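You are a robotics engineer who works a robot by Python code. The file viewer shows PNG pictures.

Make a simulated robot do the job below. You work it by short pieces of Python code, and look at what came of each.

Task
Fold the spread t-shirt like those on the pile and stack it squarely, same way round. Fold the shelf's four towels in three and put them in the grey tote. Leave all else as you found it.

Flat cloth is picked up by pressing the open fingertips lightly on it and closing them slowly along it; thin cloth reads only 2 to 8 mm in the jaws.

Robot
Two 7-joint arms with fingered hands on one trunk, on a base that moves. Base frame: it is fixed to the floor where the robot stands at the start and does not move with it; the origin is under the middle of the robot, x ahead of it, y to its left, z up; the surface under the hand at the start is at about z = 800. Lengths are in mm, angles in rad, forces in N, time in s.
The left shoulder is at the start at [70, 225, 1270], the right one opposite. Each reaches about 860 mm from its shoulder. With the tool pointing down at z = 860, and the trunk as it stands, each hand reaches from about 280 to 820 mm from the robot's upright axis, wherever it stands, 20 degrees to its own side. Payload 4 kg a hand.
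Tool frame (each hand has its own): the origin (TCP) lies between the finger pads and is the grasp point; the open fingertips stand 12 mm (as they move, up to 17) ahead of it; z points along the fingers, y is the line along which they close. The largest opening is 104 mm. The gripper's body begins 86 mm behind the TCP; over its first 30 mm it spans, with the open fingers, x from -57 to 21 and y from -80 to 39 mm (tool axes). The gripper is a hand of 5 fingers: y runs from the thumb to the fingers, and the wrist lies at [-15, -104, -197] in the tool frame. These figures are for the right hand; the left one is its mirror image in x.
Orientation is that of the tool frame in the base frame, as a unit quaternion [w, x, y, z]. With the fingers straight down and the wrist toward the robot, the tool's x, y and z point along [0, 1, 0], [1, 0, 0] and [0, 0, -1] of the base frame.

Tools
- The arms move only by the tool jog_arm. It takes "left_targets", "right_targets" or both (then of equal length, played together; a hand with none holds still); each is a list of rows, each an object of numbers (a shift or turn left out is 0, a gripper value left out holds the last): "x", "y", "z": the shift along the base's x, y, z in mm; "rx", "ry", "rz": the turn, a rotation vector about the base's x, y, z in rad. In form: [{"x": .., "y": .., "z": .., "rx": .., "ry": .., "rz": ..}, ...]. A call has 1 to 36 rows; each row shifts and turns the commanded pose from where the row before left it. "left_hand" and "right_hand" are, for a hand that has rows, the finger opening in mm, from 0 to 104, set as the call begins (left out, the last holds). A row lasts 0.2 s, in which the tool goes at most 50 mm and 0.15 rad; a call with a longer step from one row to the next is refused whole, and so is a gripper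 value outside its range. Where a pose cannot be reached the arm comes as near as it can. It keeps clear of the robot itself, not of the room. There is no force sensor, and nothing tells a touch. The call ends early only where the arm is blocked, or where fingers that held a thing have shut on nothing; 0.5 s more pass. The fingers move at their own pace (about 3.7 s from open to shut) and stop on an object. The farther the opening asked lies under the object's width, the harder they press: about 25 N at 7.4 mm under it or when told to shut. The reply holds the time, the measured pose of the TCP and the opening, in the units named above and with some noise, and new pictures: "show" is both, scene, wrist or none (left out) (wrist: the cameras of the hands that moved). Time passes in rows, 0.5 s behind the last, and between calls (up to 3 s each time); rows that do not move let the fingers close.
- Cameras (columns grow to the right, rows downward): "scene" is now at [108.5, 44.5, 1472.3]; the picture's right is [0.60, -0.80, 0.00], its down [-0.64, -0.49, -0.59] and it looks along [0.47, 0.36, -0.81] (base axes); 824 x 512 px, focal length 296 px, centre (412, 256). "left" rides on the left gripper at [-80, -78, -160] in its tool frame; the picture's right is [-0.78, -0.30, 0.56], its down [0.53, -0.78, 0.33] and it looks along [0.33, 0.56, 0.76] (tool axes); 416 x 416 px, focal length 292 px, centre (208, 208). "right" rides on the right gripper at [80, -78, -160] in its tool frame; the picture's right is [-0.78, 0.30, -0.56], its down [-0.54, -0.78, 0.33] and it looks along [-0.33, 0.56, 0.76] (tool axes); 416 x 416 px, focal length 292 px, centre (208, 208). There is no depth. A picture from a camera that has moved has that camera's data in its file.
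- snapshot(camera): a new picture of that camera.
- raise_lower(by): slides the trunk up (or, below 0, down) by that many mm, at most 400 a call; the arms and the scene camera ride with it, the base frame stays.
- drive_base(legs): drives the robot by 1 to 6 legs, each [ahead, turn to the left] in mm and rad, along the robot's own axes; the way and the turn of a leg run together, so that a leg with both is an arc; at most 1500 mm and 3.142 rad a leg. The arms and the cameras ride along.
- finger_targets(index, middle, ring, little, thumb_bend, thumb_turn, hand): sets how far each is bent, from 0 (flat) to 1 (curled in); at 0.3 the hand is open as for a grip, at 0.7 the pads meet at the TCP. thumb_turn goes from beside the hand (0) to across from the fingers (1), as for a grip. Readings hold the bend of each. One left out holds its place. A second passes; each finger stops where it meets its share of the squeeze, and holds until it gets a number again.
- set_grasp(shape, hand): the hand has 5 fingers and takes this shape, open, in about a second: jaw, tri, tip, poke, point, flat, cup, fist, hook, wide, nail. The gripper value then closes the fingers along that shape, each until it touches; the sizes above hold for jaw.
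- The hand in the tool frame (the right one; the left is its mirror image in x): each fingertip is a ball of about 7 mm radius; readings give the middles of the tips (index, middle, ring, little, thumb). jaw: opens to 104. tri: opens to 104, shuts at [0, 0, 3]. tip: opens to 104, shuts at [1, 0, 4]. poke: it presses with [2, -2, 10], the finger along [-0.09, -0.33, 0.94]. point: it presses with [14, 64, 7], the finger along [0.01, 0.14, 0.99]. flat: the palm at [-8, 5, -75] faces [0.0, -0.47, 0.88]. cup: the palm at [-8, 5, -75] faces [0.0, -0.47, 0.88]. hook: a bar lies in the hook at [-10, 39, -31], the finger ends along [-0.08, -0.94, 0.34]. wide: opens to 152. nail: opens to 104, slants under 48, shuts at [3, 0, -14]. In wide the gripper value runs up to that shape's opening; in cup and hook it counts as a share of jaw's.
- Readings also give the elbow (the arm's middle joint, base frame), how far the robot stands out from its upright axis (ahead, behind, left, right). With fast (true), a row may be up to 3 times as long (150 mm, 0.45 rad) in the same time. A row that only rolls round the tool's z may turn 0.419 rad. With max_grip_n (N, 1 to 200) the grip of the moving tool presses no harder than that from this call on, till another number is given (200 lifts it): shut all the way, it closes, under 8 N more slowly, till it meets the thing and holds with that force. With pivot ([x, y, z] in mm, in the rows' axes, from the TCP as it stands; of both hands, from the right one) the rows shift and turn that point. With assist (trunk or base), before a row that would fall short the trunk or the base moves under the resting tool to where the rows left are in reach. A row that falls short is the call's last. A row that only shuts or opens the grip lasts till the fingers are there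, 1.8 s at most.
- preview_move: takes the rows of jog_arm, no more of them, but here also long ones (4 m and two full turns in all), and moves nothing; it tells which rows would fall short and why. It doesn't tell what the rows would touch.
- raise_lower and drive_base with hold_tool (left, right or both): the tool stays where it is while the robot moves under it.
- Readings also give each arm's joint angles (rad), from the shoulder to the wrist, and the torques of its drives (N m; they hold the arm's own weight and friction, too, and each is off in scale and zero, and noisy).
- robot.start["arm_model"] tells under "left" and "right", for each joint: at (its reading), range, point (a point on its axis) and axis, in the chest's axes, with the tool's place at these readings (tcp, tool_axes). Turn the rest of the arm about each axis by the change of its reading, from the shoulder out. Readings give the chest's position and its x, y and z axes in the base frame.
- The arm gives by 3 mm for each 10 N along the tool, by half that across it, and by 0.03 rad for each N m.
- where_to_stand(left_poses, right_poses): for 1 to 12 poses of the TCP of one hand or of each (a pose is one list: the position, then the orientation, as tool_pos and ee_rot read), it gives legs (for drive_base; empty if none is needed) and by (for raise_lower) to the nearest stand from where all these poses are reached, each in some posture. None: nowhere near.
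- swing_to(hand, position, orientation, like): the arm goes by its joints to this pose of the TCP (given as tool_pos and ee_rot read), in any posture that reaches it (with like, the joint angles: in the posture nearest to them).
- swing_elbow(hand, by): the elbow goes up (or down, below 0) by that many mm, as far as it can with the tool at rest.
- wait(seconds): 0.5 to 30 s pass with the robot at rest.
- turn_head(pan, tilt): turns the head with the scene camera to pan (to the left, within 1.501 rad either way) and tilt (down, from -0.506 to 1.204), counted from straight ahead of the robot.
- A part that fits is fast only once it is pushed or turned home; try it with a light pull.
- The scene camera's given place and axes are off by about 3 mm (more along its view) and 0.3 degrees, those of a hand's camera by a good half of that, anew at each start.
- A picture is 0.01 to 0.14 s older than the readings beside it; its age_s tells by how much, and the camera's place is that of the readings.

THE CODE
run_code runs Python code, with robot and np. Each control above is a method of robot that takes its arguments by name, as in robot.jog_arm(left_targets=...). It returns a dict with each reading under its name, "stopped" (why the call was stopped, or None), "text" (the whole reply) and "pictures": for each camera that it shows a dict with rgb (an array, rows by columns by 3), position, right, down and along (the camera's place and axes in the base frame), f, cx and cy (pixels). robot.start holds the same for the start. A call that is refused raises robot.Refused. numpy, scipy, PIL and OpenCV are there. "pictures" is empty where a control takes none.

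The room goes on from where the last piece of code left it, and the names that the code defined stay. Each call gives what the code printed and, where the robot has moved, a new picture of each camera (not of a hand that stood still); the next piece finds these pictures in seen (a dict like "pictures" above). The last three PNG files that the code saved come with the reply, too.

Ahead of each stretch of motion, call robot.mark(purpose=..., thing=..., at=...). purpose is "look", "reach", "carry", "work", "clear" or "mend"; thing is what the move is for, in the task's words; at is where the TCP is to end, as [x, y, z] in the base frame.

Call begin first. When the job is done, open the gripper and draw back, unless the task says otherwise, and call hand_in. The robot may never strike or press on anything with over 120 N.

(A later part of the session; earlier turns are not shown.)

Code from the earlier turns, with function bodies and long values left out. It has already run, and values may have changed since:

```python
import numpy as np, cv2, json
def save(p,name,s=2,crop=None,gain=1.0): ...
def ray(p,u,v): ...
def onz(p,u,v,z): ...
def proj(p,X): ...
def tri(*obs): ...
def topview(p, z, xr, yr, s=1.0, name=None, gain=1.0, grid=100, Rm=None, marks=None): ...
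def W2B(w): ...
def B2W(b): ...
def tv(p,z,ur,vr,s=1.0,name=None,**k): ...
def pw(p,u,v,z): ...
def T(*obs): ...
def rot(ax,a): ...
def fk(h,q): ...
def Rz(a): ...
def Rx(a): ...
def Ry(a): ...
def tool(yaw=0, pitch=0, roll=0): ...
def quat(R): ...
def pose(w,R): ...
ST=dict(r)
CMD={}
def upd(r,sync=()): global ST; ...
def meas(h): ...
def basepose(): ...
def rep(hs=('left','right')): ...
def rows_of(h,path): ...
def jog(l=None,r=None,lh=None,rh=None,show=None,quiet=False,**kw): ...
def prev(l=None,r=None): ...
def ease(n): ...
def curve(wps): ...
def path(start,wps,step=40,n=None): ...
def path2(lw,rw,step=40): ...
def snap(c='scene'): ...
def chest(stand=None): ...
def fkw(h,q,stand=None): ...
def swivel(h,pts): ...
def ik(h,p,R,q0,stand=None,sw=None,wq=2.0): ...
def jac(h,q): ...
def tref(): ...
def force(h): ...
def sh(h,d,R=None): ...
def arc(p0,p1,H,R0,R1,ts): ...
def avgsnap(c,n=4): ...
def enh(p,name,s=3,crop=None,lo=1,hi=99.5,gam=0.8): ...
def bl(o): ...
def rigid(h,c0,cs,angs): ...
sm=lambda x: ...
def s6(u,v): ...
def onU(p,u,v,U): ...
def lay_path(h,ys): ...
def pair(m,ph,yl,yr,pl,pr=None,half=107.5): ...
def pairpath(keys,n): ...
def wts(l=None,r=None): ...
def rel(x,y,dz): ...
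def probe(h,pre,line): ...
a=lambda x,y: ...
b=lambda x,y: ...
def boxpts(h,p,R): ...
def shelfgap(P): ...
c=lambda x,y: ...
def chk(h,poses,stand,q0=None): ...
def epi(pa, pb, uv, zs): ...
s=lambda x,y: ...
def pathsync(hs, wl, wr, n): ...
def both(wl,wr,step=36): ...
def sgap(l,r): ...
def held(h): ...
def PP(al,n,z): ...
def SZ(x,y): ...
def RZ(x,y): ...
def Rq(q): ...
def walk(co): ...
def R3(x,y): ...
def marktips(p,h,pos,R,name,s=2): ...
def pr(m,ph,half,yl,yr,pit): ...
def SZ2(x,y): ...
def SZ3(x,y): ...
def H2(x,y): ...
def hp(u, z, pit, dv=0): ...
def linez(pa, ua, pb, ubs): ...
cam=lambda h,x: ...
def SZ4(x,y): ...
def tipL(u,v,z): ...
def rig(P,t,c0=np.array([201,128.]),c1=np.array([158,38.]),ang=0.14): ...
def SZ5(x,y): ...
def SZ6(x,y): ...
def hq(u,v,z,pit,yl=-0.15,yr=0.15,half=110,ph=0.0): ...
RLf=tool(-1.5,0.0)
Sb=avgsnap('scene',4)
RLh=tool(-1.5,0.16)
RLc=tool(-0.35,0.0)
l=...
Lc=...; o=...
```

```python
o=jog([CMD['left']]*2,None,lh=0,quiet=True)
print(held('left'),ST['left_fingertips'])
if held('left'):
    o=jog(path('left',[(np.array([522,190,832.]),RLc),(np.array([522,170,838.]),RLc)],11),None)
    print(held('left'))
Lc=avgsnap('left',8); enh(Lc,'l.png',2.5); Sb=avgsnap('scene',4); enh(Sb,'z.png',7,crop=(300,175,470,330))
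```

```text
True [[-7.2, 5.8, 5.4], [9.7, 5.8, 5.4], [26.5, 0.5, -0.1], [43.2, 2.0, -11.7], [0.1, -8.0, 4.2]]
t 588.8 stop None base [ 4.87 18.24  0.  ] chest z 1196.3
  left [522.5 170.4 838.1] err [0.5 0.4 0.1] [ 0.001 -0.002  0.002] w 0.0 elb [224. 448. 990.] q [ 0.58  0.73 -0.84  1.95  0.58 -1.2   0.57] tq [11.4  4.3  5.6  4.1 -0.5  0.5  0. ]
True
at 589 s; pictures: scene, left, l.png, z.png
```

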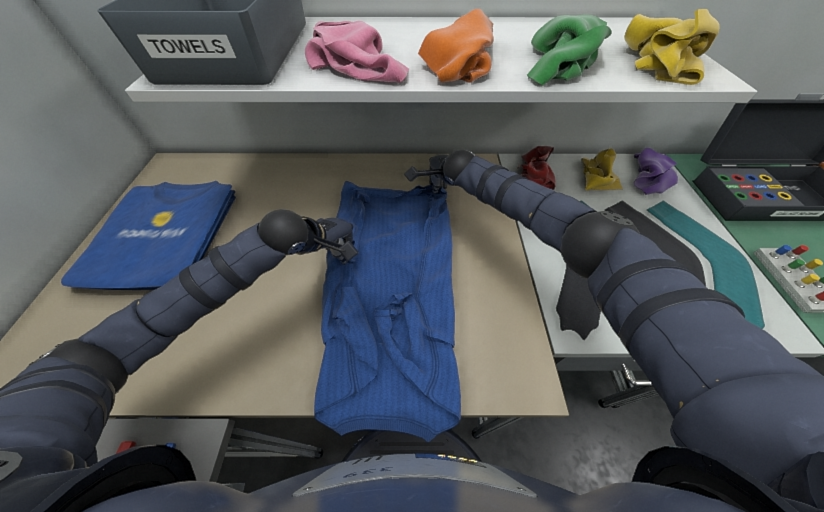

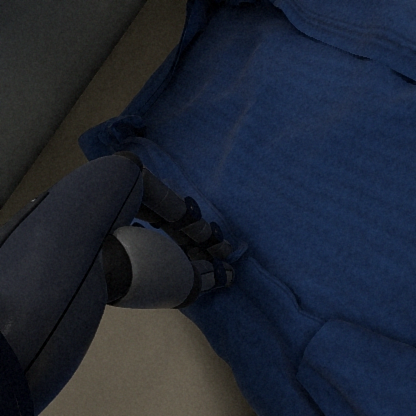

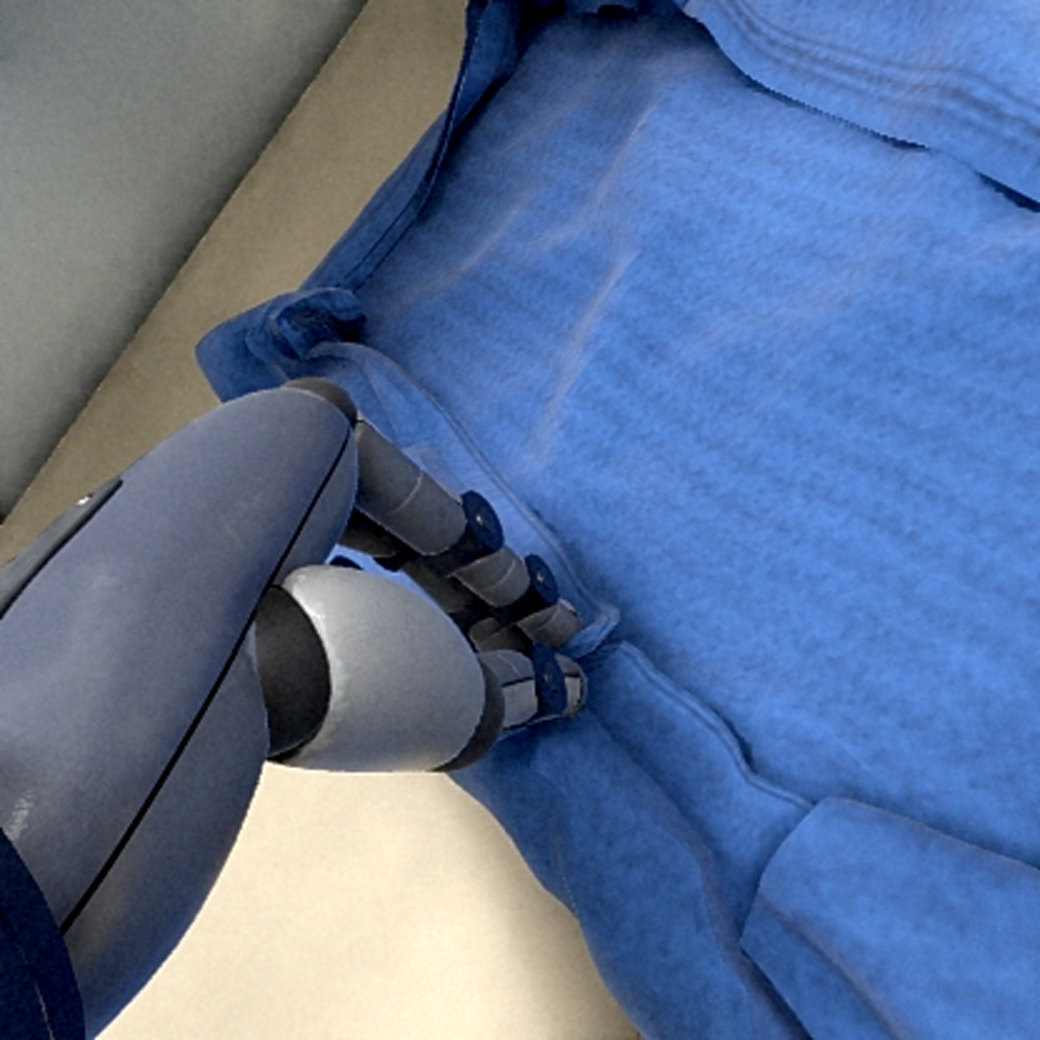

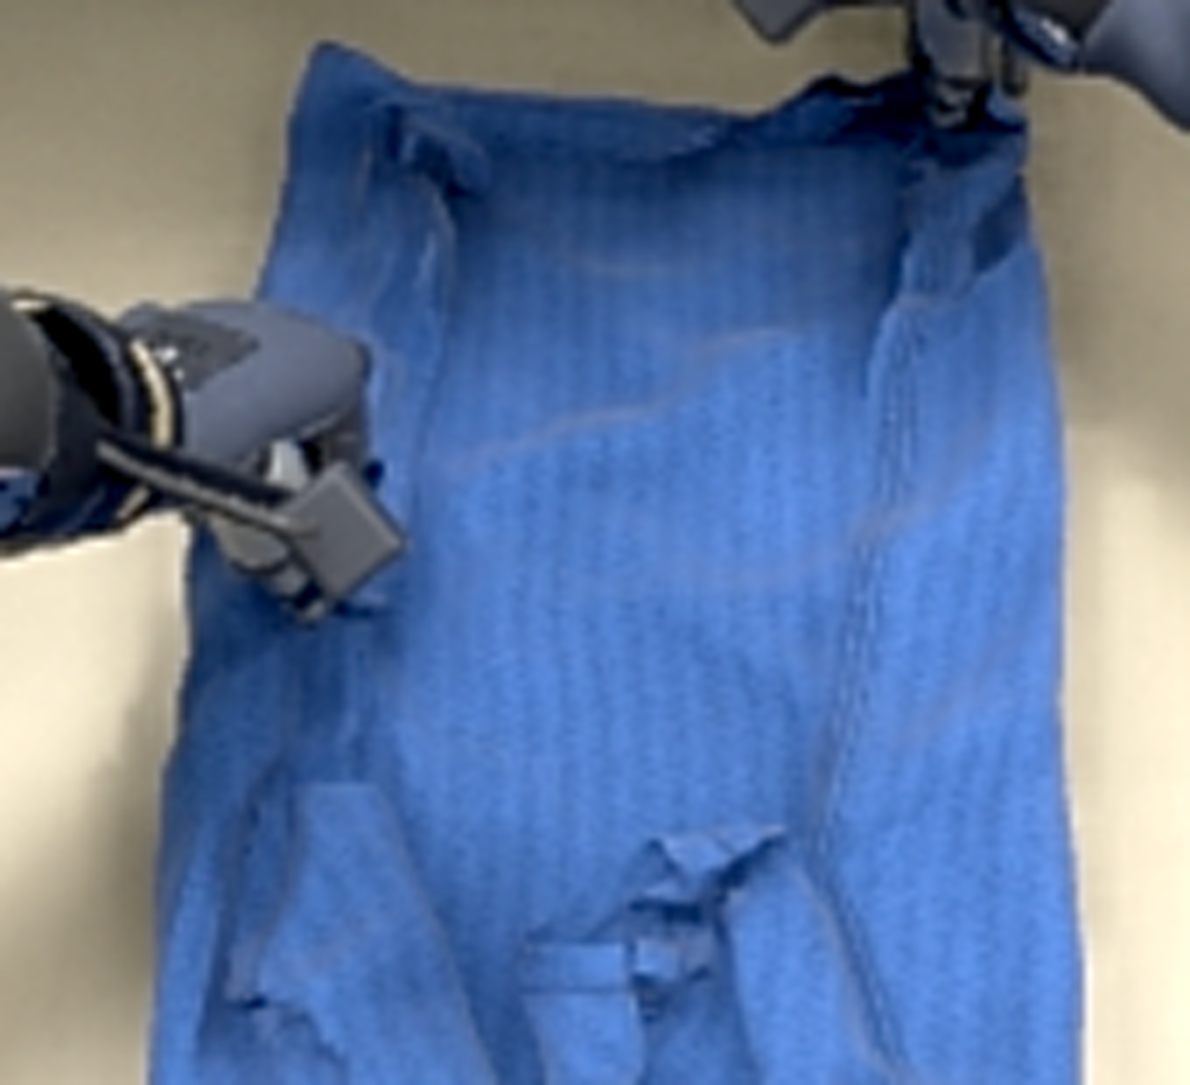

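```python
robot.mark(purpose='work',thing='t-shirt left flap',at=list(W2B([524,112,822])))
o=jog(path('left',[(np.array([523,135,834.]),RLc),(np.array([524,112,822.]),RLc)],14),None)
print(held('left'))
Lc=avgsnap('left',6); enh(Lc,'l.png',2); Sb=avgsnap('scene',4); tv(Sb,808,(150,850),(-150,320),1.6,'tv.png',grid=50,gain=1.6)
```

```text
t 590.9 stop None base [ 4.87 18.24  0.  ] chest z 1196.4
  left [524.6 112.4 821.8] err [ 0.6  0.4 -0.2] [ 0.003 -0.001  0.002] w 0.0 elb [245. 406. 969.] q [ 0.61  0.57 -0.93  1.89  0.46 -1.25  0.64] tq [11.4  2.1  5.   4.8 -0.5  0.7  0. ]
True
at 592 s; pictures: scene, left, l.png, tv.png
```

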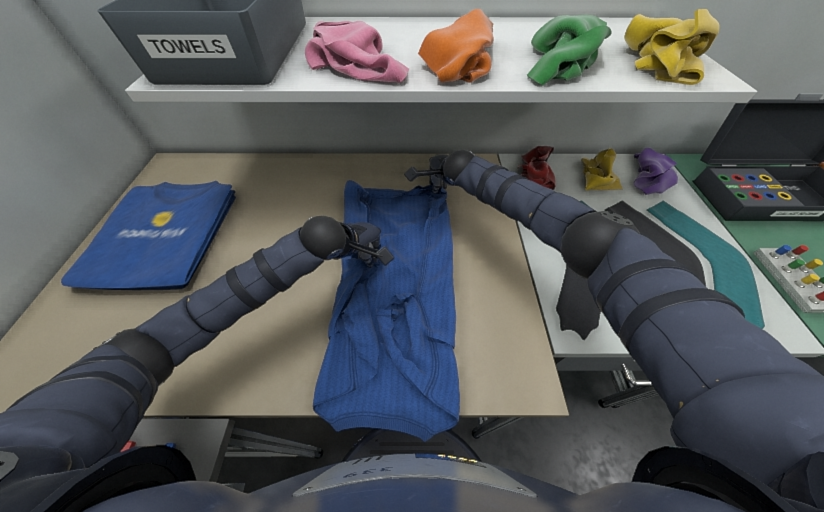

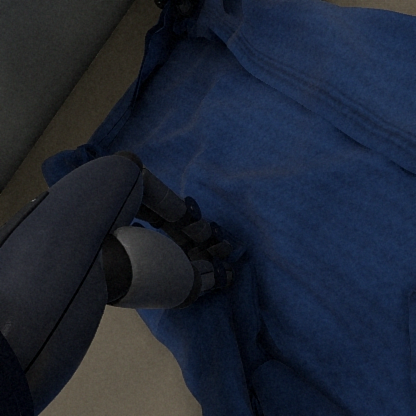

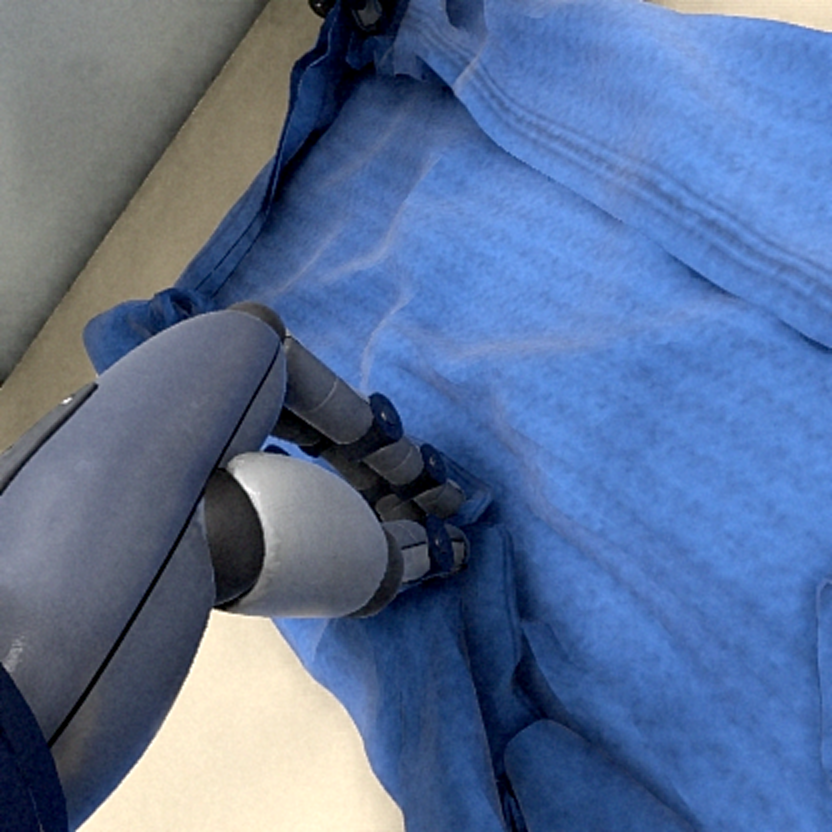

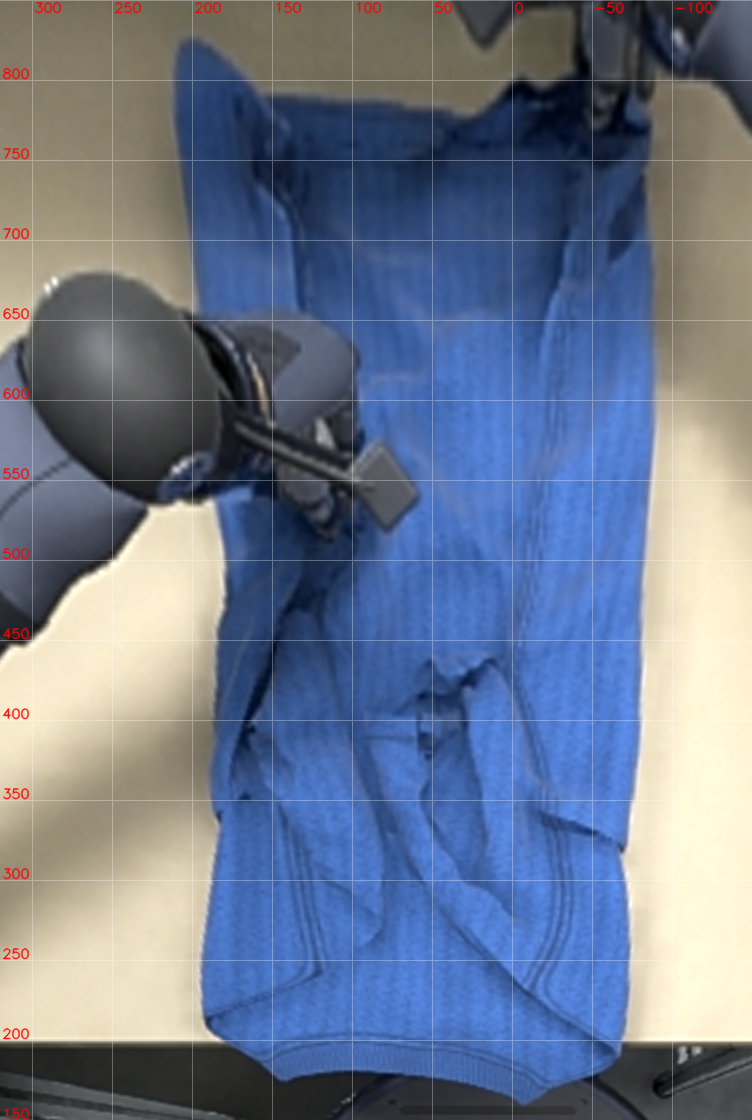

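```python
p=snap('scene'); save(p,'s.png',2)
tv(p,805,(150,950),(-250,400),1.2,'t.png')
pl=avgsnap('left',3); enh(pl,'l.png',2)
print(meas('left'),meas('right'),basepose())
```

```text
(array([524.58554825, 112.43154612, 821.8       ]), array([[ 3.41103045e-01,  9.40025344e-01,  1.03196624e-03],
       [ 9.40021660e-01, -3.41104599e-01,  2.63291600e-03],
       [ 2.82701620e-03,  7.19749527e-05, -9.99996001e-01]])) (array([772.74330387, -49.82204653, 828.3       ]), array([[-0.15016388,  0.96868056,  0.19775939],
       [ 0.98865859,  0.14758127,  0.0278202 ],
       [-0.0022367 ,  0.1996941 , -0.97985574]])) [ 4.86912565 18.24120652  0.        ]
at 592 s; pictures: s.png, t.png, l.png
```

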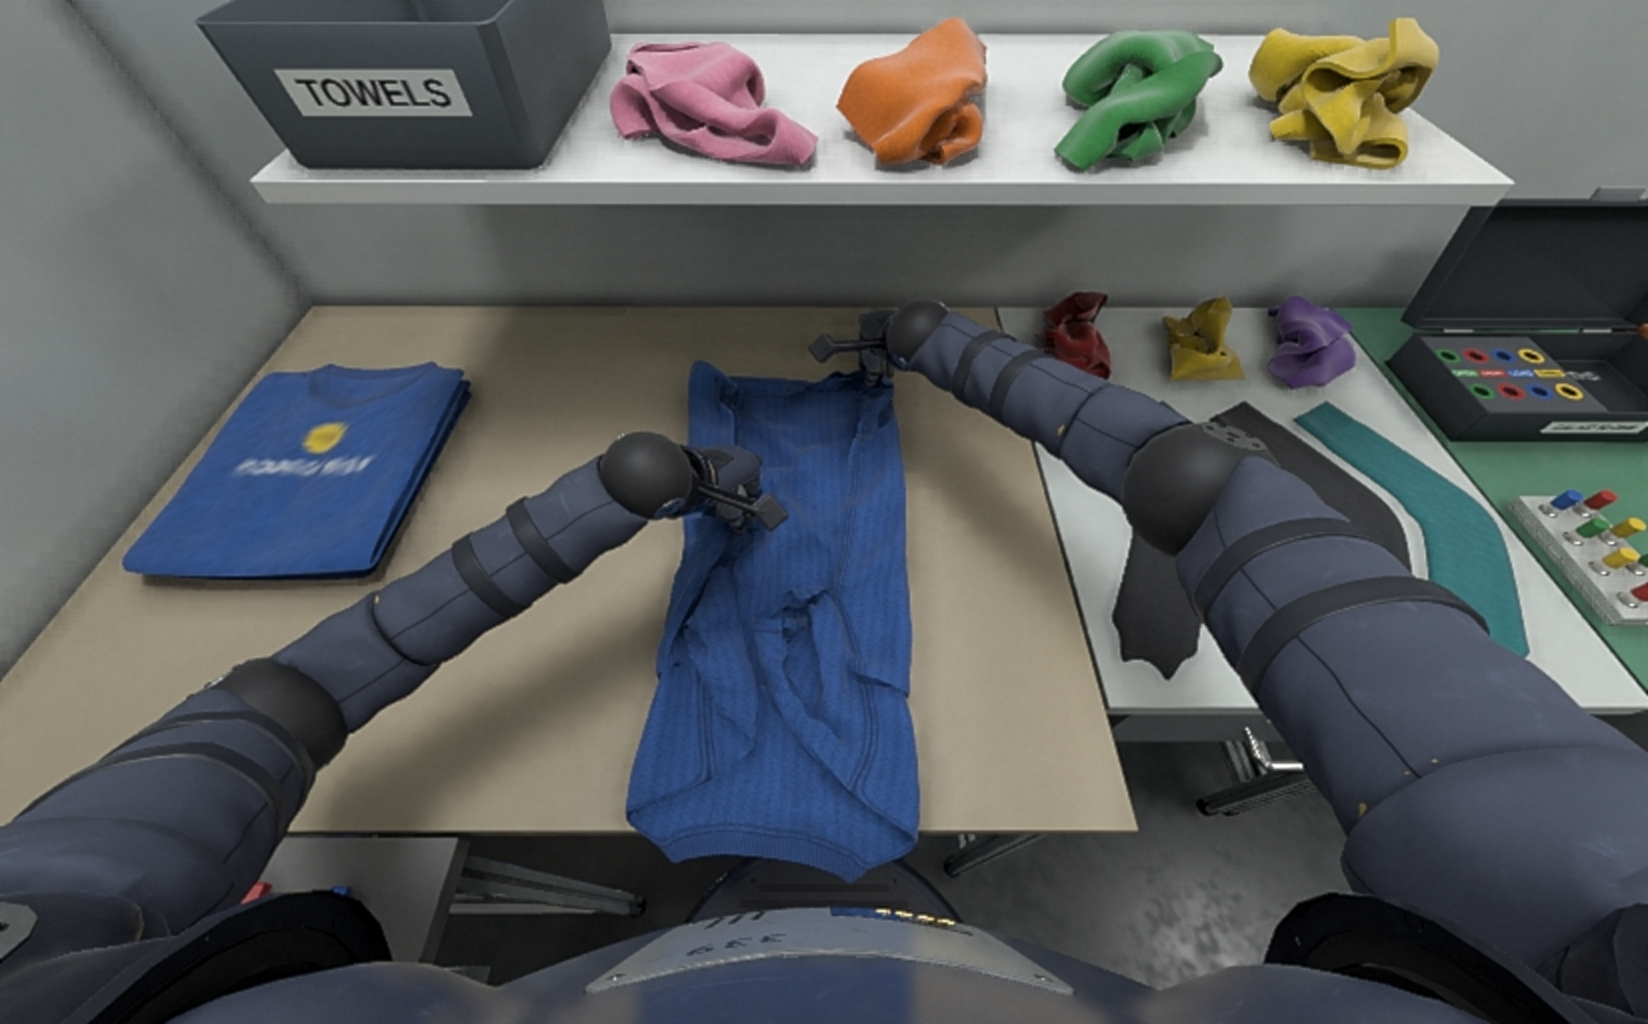

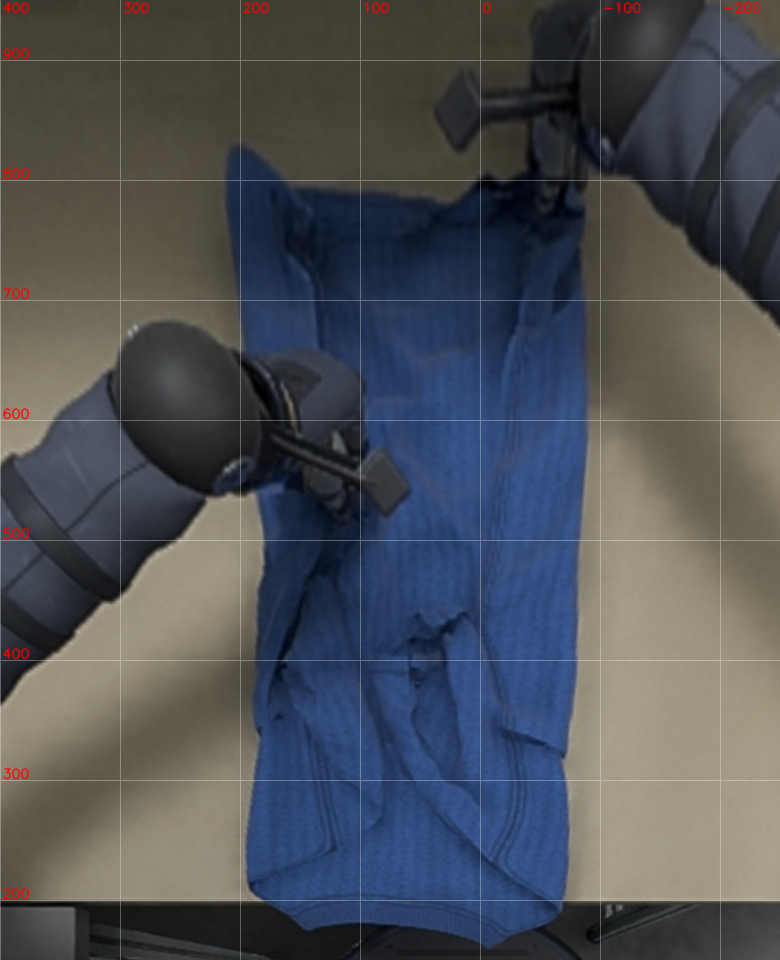

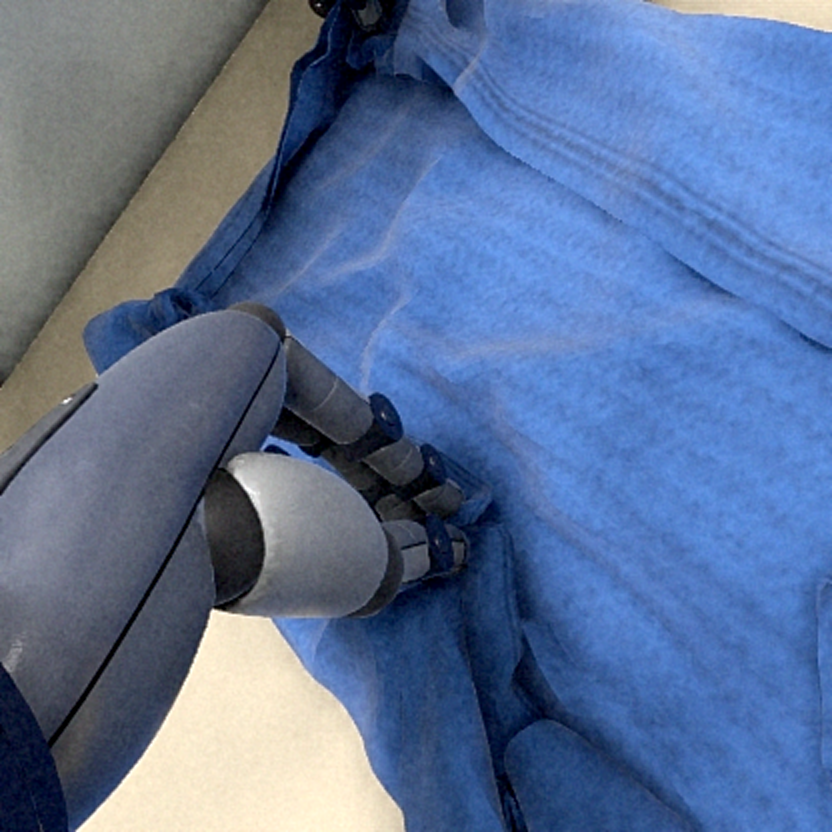

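```python
robot.mark(purpose='clear',thing='t-shirt left flap',at=list(W2B([620,160,900])))
R0=CMD['left'][1]
o=jog(l=[(np.array([524,113,825.]),R0),(np.array([524,113,827.]),R0),(np.array([524,113,827.]),R0)],lh=32)
print(np.round(ST['left_fingertips']))
o=jog(l=path('left',[(np.array([526,114,860.]),R0),(np.array([620,170,915.]),tool(-0.3,0.1))],step=35))
p=snap('scene'); tv(p,805,(150,950),(-250,400),1.2,'t.png')
pl=avgsnap('left',3); enh(pl,'l.png',2)
pr=avgsnap('right',2); enh(pr,'r.png',2)
```

```text
t 592.6 stop None base [ 4.87 18.24  0.  ] chest z 1196.4
  left [524.4 113.  826.8] err [ 0.4 -0.  -0.2] [ 0.001 -0.002  0.002] w 33.3 elb [246. 406. 971.] q [ 0.62  0.58 -0.92  1.9   0.46 -1.26  0.64] tq [11.7  2.5  5.2  4.6 -0.5  0.7 -0. ]
[[ -6.  24.   4.]
 [ 11.  24.   4.]
 [ 27.  24.  -0.]
 [ 44.  25. -12.]
 [  1. -26.   2.]]
t 594.5 stop None base [ 4.87 18.24  0.  ] chest z 1196.4
  left [620.2 170.4 914.1] err [ 0.2  0.4 -0.9] [ 0.     0.007 -0.004] w 33.3 elb [ 282.  416. 1012.] q [ 0.8   0.61 -0.78  1.73  0.65 -1.23  0.47] tq [13.8  2.9  6.   4.3 -0.4  0.8  0. ]
at 595 s; pictures: scene, left, t.png, l.png, r.png
```

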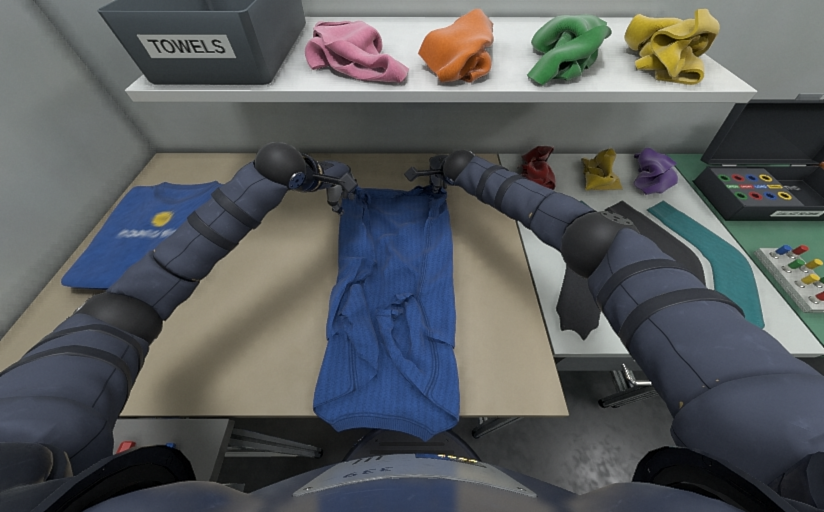

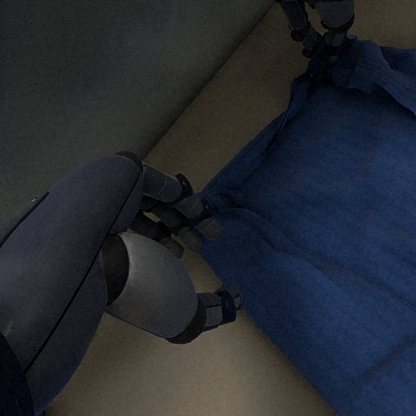

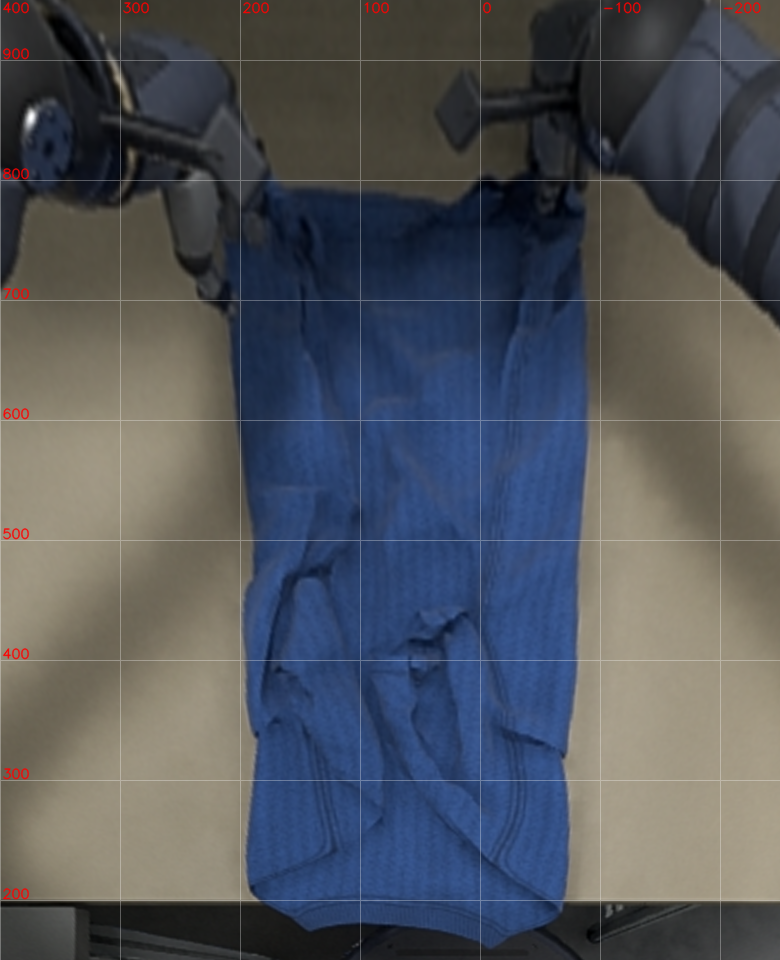

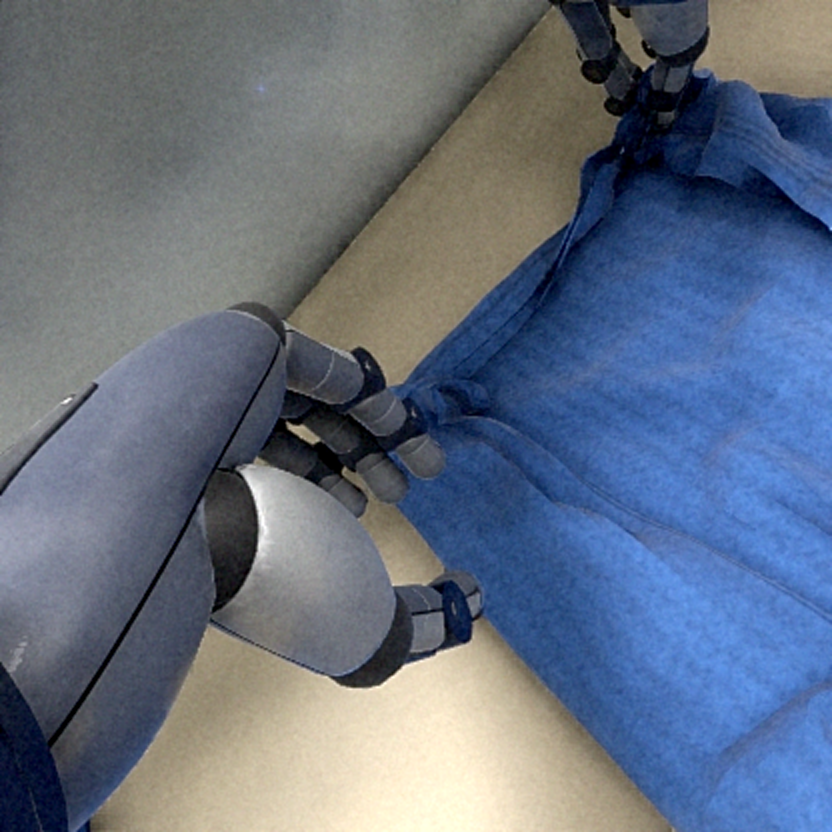

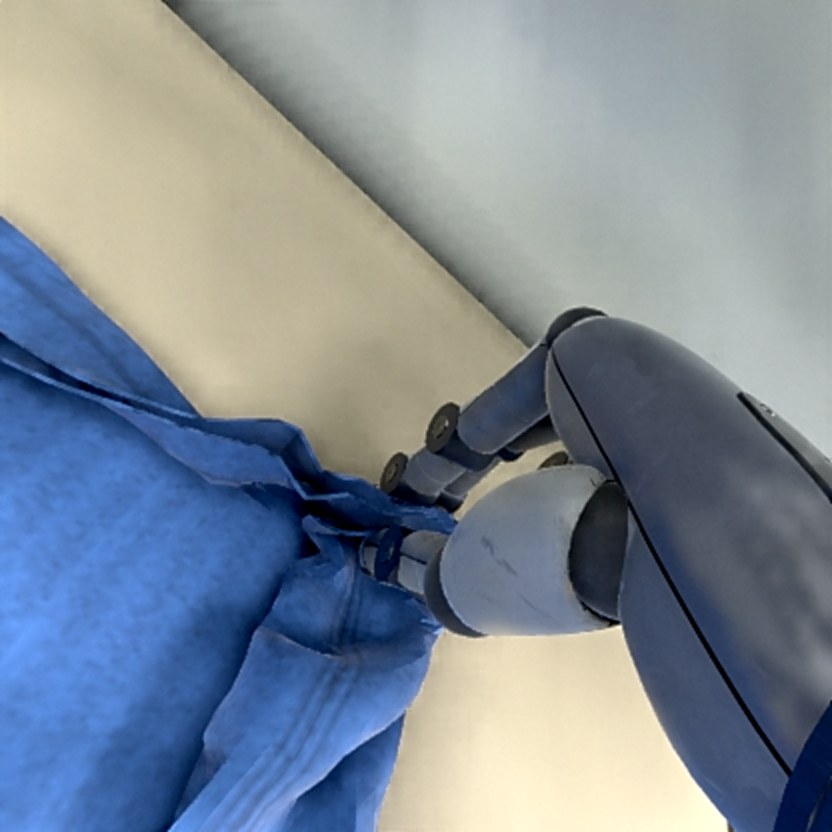

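```python
robot.mark(purpose='reach',thing="t-shirt hem's left corner",at=list(W2B([790,178,812])))
l=path('left',[(np.array([720,186,895.]),tool(-0.2,0.05)),(np.array([785,185,868.]),tool(-0.15,0.0))],step=35)
o=prev(l,None); print(o['text'][:300])
print(min(shelfgap(boxpts('left',*x)) for x in l))
```

```text
every row is in reach
left fingertips at the last pose, as now bent (base frame): [[675.0, 476.0, 864.0], [671.0, 492.0, 864.0], [668.0, 508.0, 868.0], [665.0, 524.0, 880.0], [628.0, 470.0, 865.0]]
every row is in reach
left fingertips at the last pose, as now bent (base frame): [[675.0, 476.0, 864.0], [671.0, 492.0, 864.0], [668.0, 508.0, 868.0], [665.0, 524.0, 880.0], [628.0, 470.0, 865.0]]
30.579907481019458
at 595 s; pictures: scene
```

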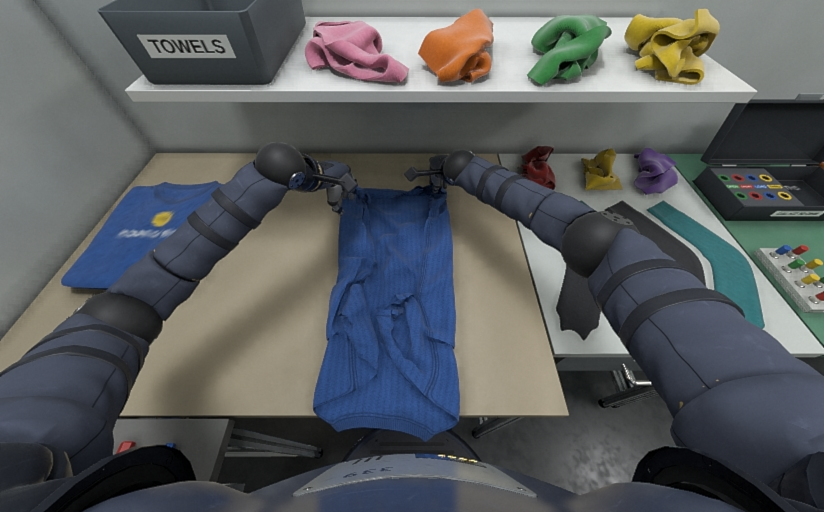

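```python
PA=pl
l=path('left',[(np.array([710,188,888.]),tool(-0.2,0.08)),(np.array([772,190,860.]),tool(-0.15,0.05))],step=35)
print(min(shelfgap(boxpts('left',*x)) for x in l))
o=jog(l=l,lh=50)
PB=avgsnap('left',3); enh(PB,'l.png',2.5)
p=snap('scene'); save(p,'s.png',5,(300,140,480,260))
tv(PB,808,(660,900),(60,260),4,'t.png',gain=2.2)
```

```text
41.05053263451232
t 596.4 stop None base [ 4.87 18.24  0.  ] chest z 1196.4
  left [772.5 190.  860.3] err [0.5 0.  0.3] [-0.003 -0.    -0.005] w 49.3 elb [ 362.  305. 1054.] q [ 1.07  0.24 -0.79  0.77  0.66 -0.92  0.2 ] tq [18.7  1.4  3.3  5.3 -0.2  0.8  0.1]
at 596 s; pictures: scene, left, l.png, s.png, t.png
```

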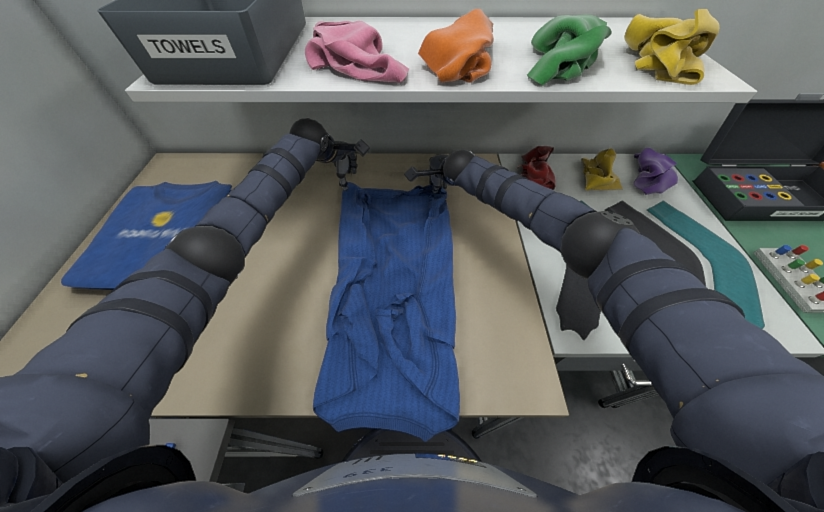

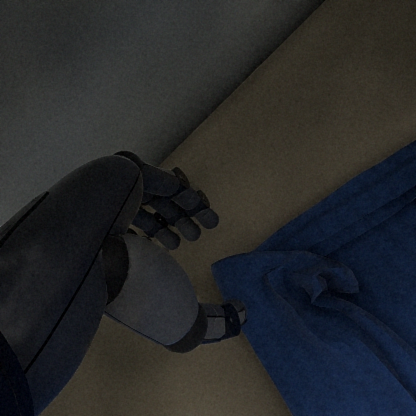

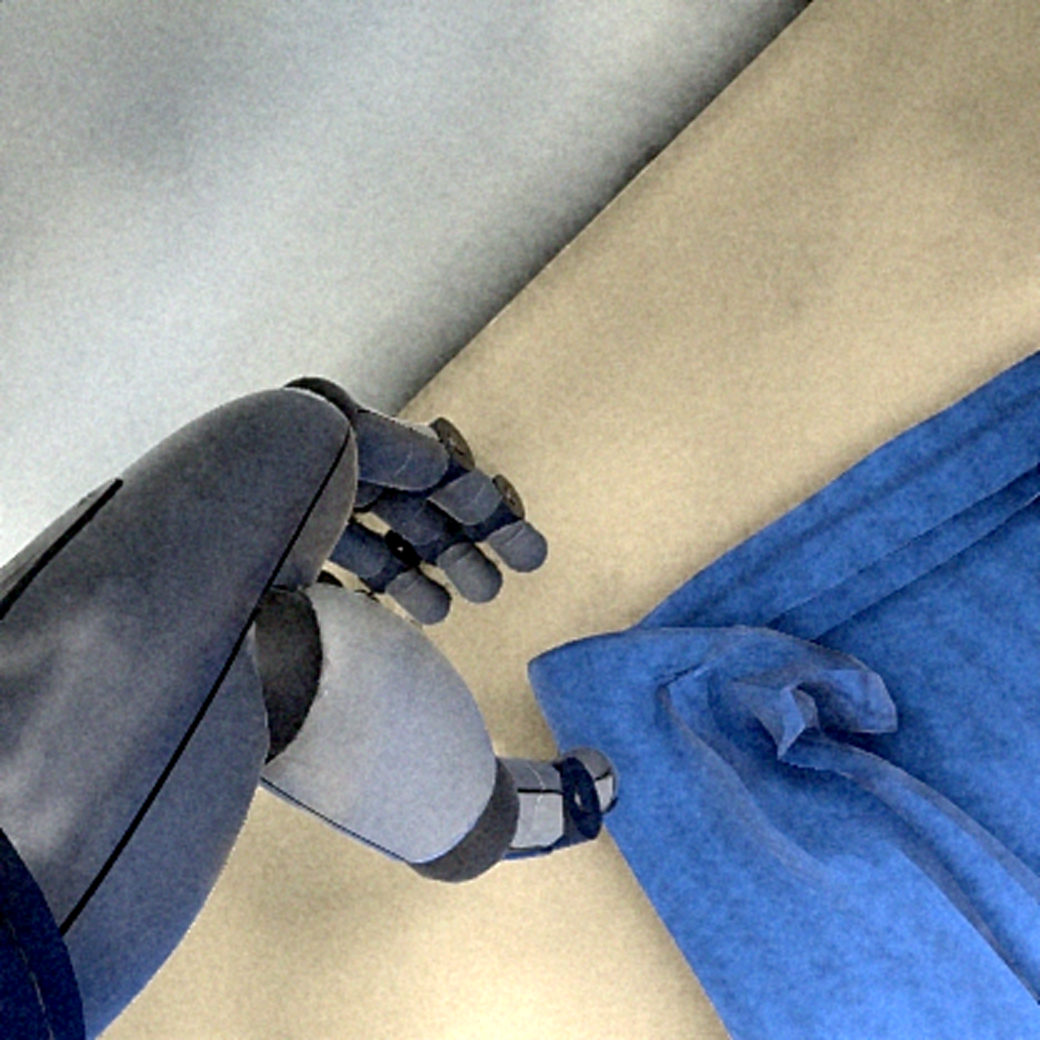

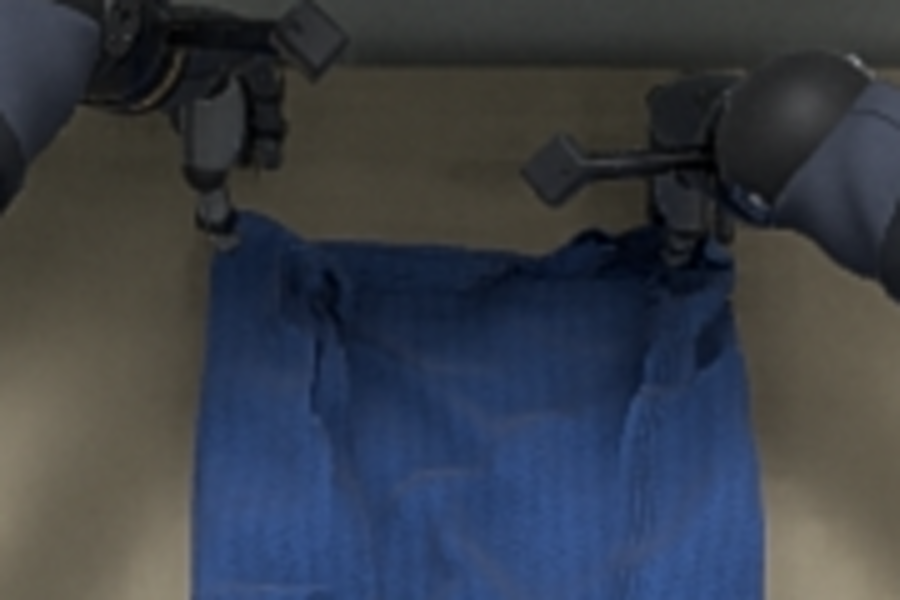

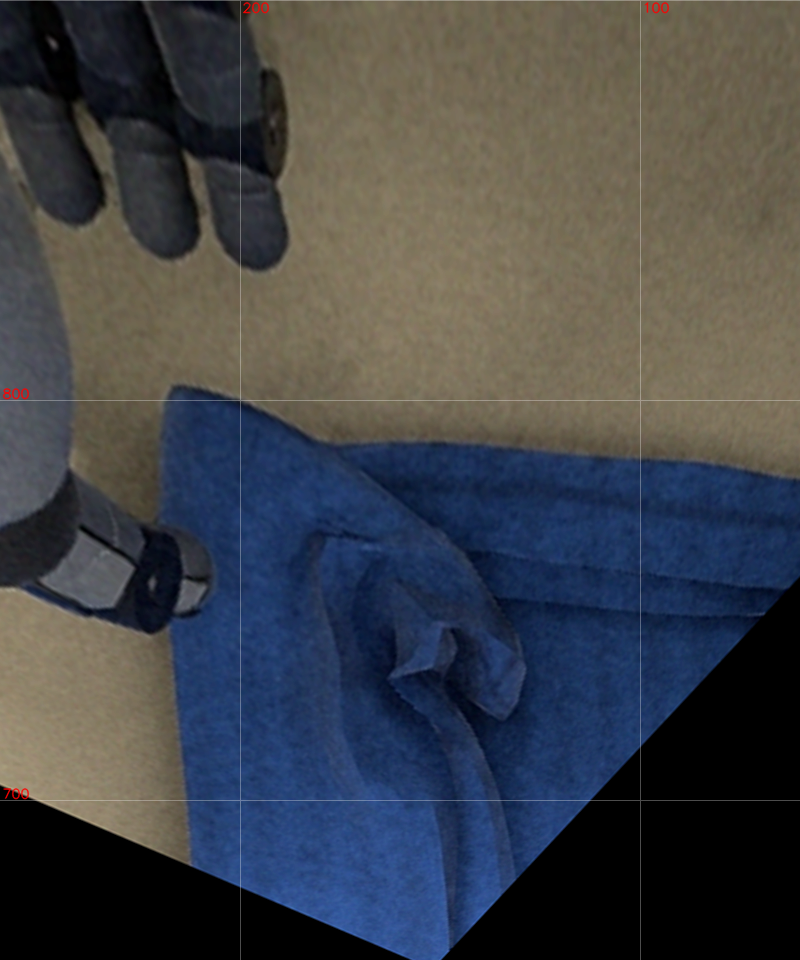

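```python
PB=avgsnap('left',8); enh(PB,'l.png',6,(195,200,395,360))
enh(PA,'a.png',8,(170,140,290,250))
print(T((PB,530/2.5,661/2.5),(p,300+232/5,140+211/5)))
print(PB['position'],B2W(PB['position']),B2W(p['position']))
```

```text
(array([786.6, 202.5, 834.6]), [1.5, 1.5])
[ 572.7  377.6 1017. ] [ 674.41088733  125.44722019 1017.        ] [ 124.28727884   14.99240867 1397.7       ]
at 596 s; pictures: l.png, a.png
```

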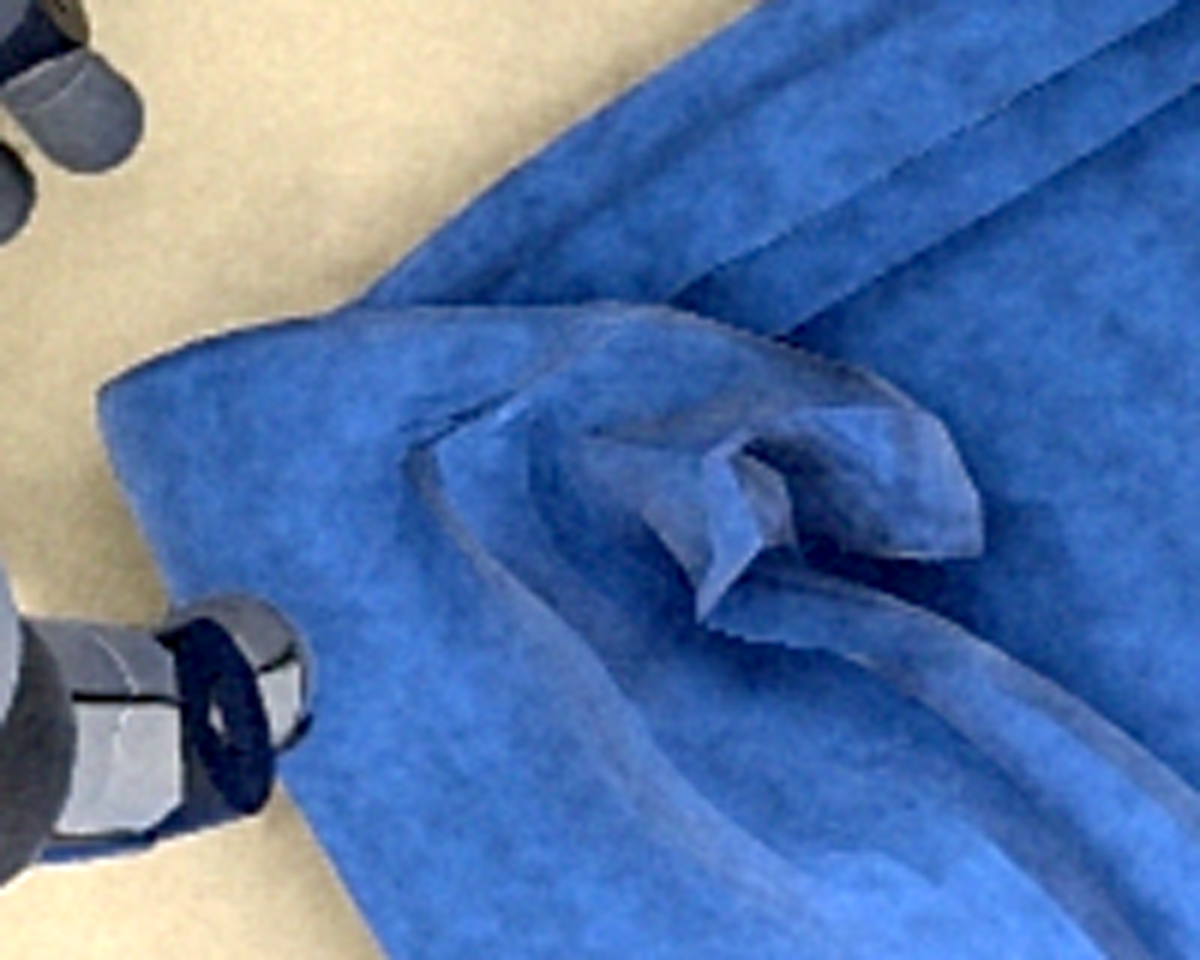

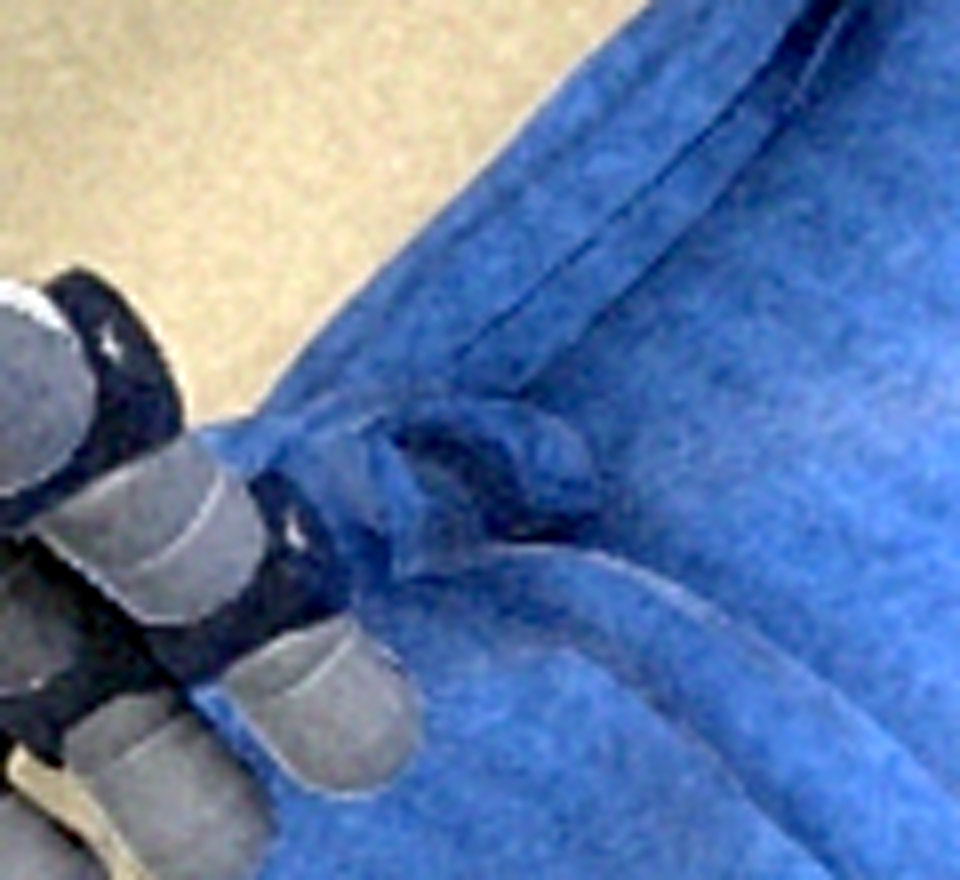

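```python
b=lambda x,y:(195+x/6,200+y/6); a=lambda x,y:(170+x/8,140+y/8)
print('seam corner',T((PB,*b(980,545)),(PA,*a(600,510))))
print('crease',T((PB,*b(750,440)),(PA,*a(395,430))))
print('kink',T((PB,*b(700,620)),(PA,*a(395,578))))
for z in (805,815,825,835):
    print(z,[np.round(pw(PB,*b(*q),z)[:2]) for q in [(100,395),(360,305),(620,305),(850,370),(420,455),(670,298),(790,335),(560,140)]])
R=tool(-0.15,0.2)
for pos in ([778,176,824],):
    marktips(PB,'left',np.array(pos,float),R,'m.png',2.5)
print(np.round(ST['left_fingertips']))
```

```text
seam corner (array([720. , 134.1, 811.4]), [0.5, 0.5])
crease (array([733. , 144. , 839.2]), [1.0, 1.0])
kink (array([725.3, 160. , 827.1]), [0.6, 0.6])
805 [array([805., 218.]), array([790., 177.]), array([767., 149.]), array([744., 132.]), array([767., 181.]), array([764., 143.]), array([751., 135.]), array([790., 142.])]
815 [array([799., 214.]), array([784., 175.]), array([763., 148.]), array([741., 132.]), array([763., 178.]), array([760., 143.]), array([748., 135.]), array([785., 141.])]
825 [array([792., 209.]), array([779., 172.]), array([758., 147.]), array([738., 132.]), array([758., 176.]), array([755., 142.]), array([744., 134.]), array([779., 140.])]
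835 [array([786., 205.]), array([773., 170.]), array([754., 146.]), array([734., 132.]), array([754., 173.]), array([751., 141.]), array([740., 134.]), array([774., 140.])]
[[ -7.  32.   4.]
 [ 11.  32.   4.]
 [ 27.  33.  -0.]
 [ 44.  34. -12.]
 [  0. -33.   2.]]
at 596 s; pictures: m.png
```

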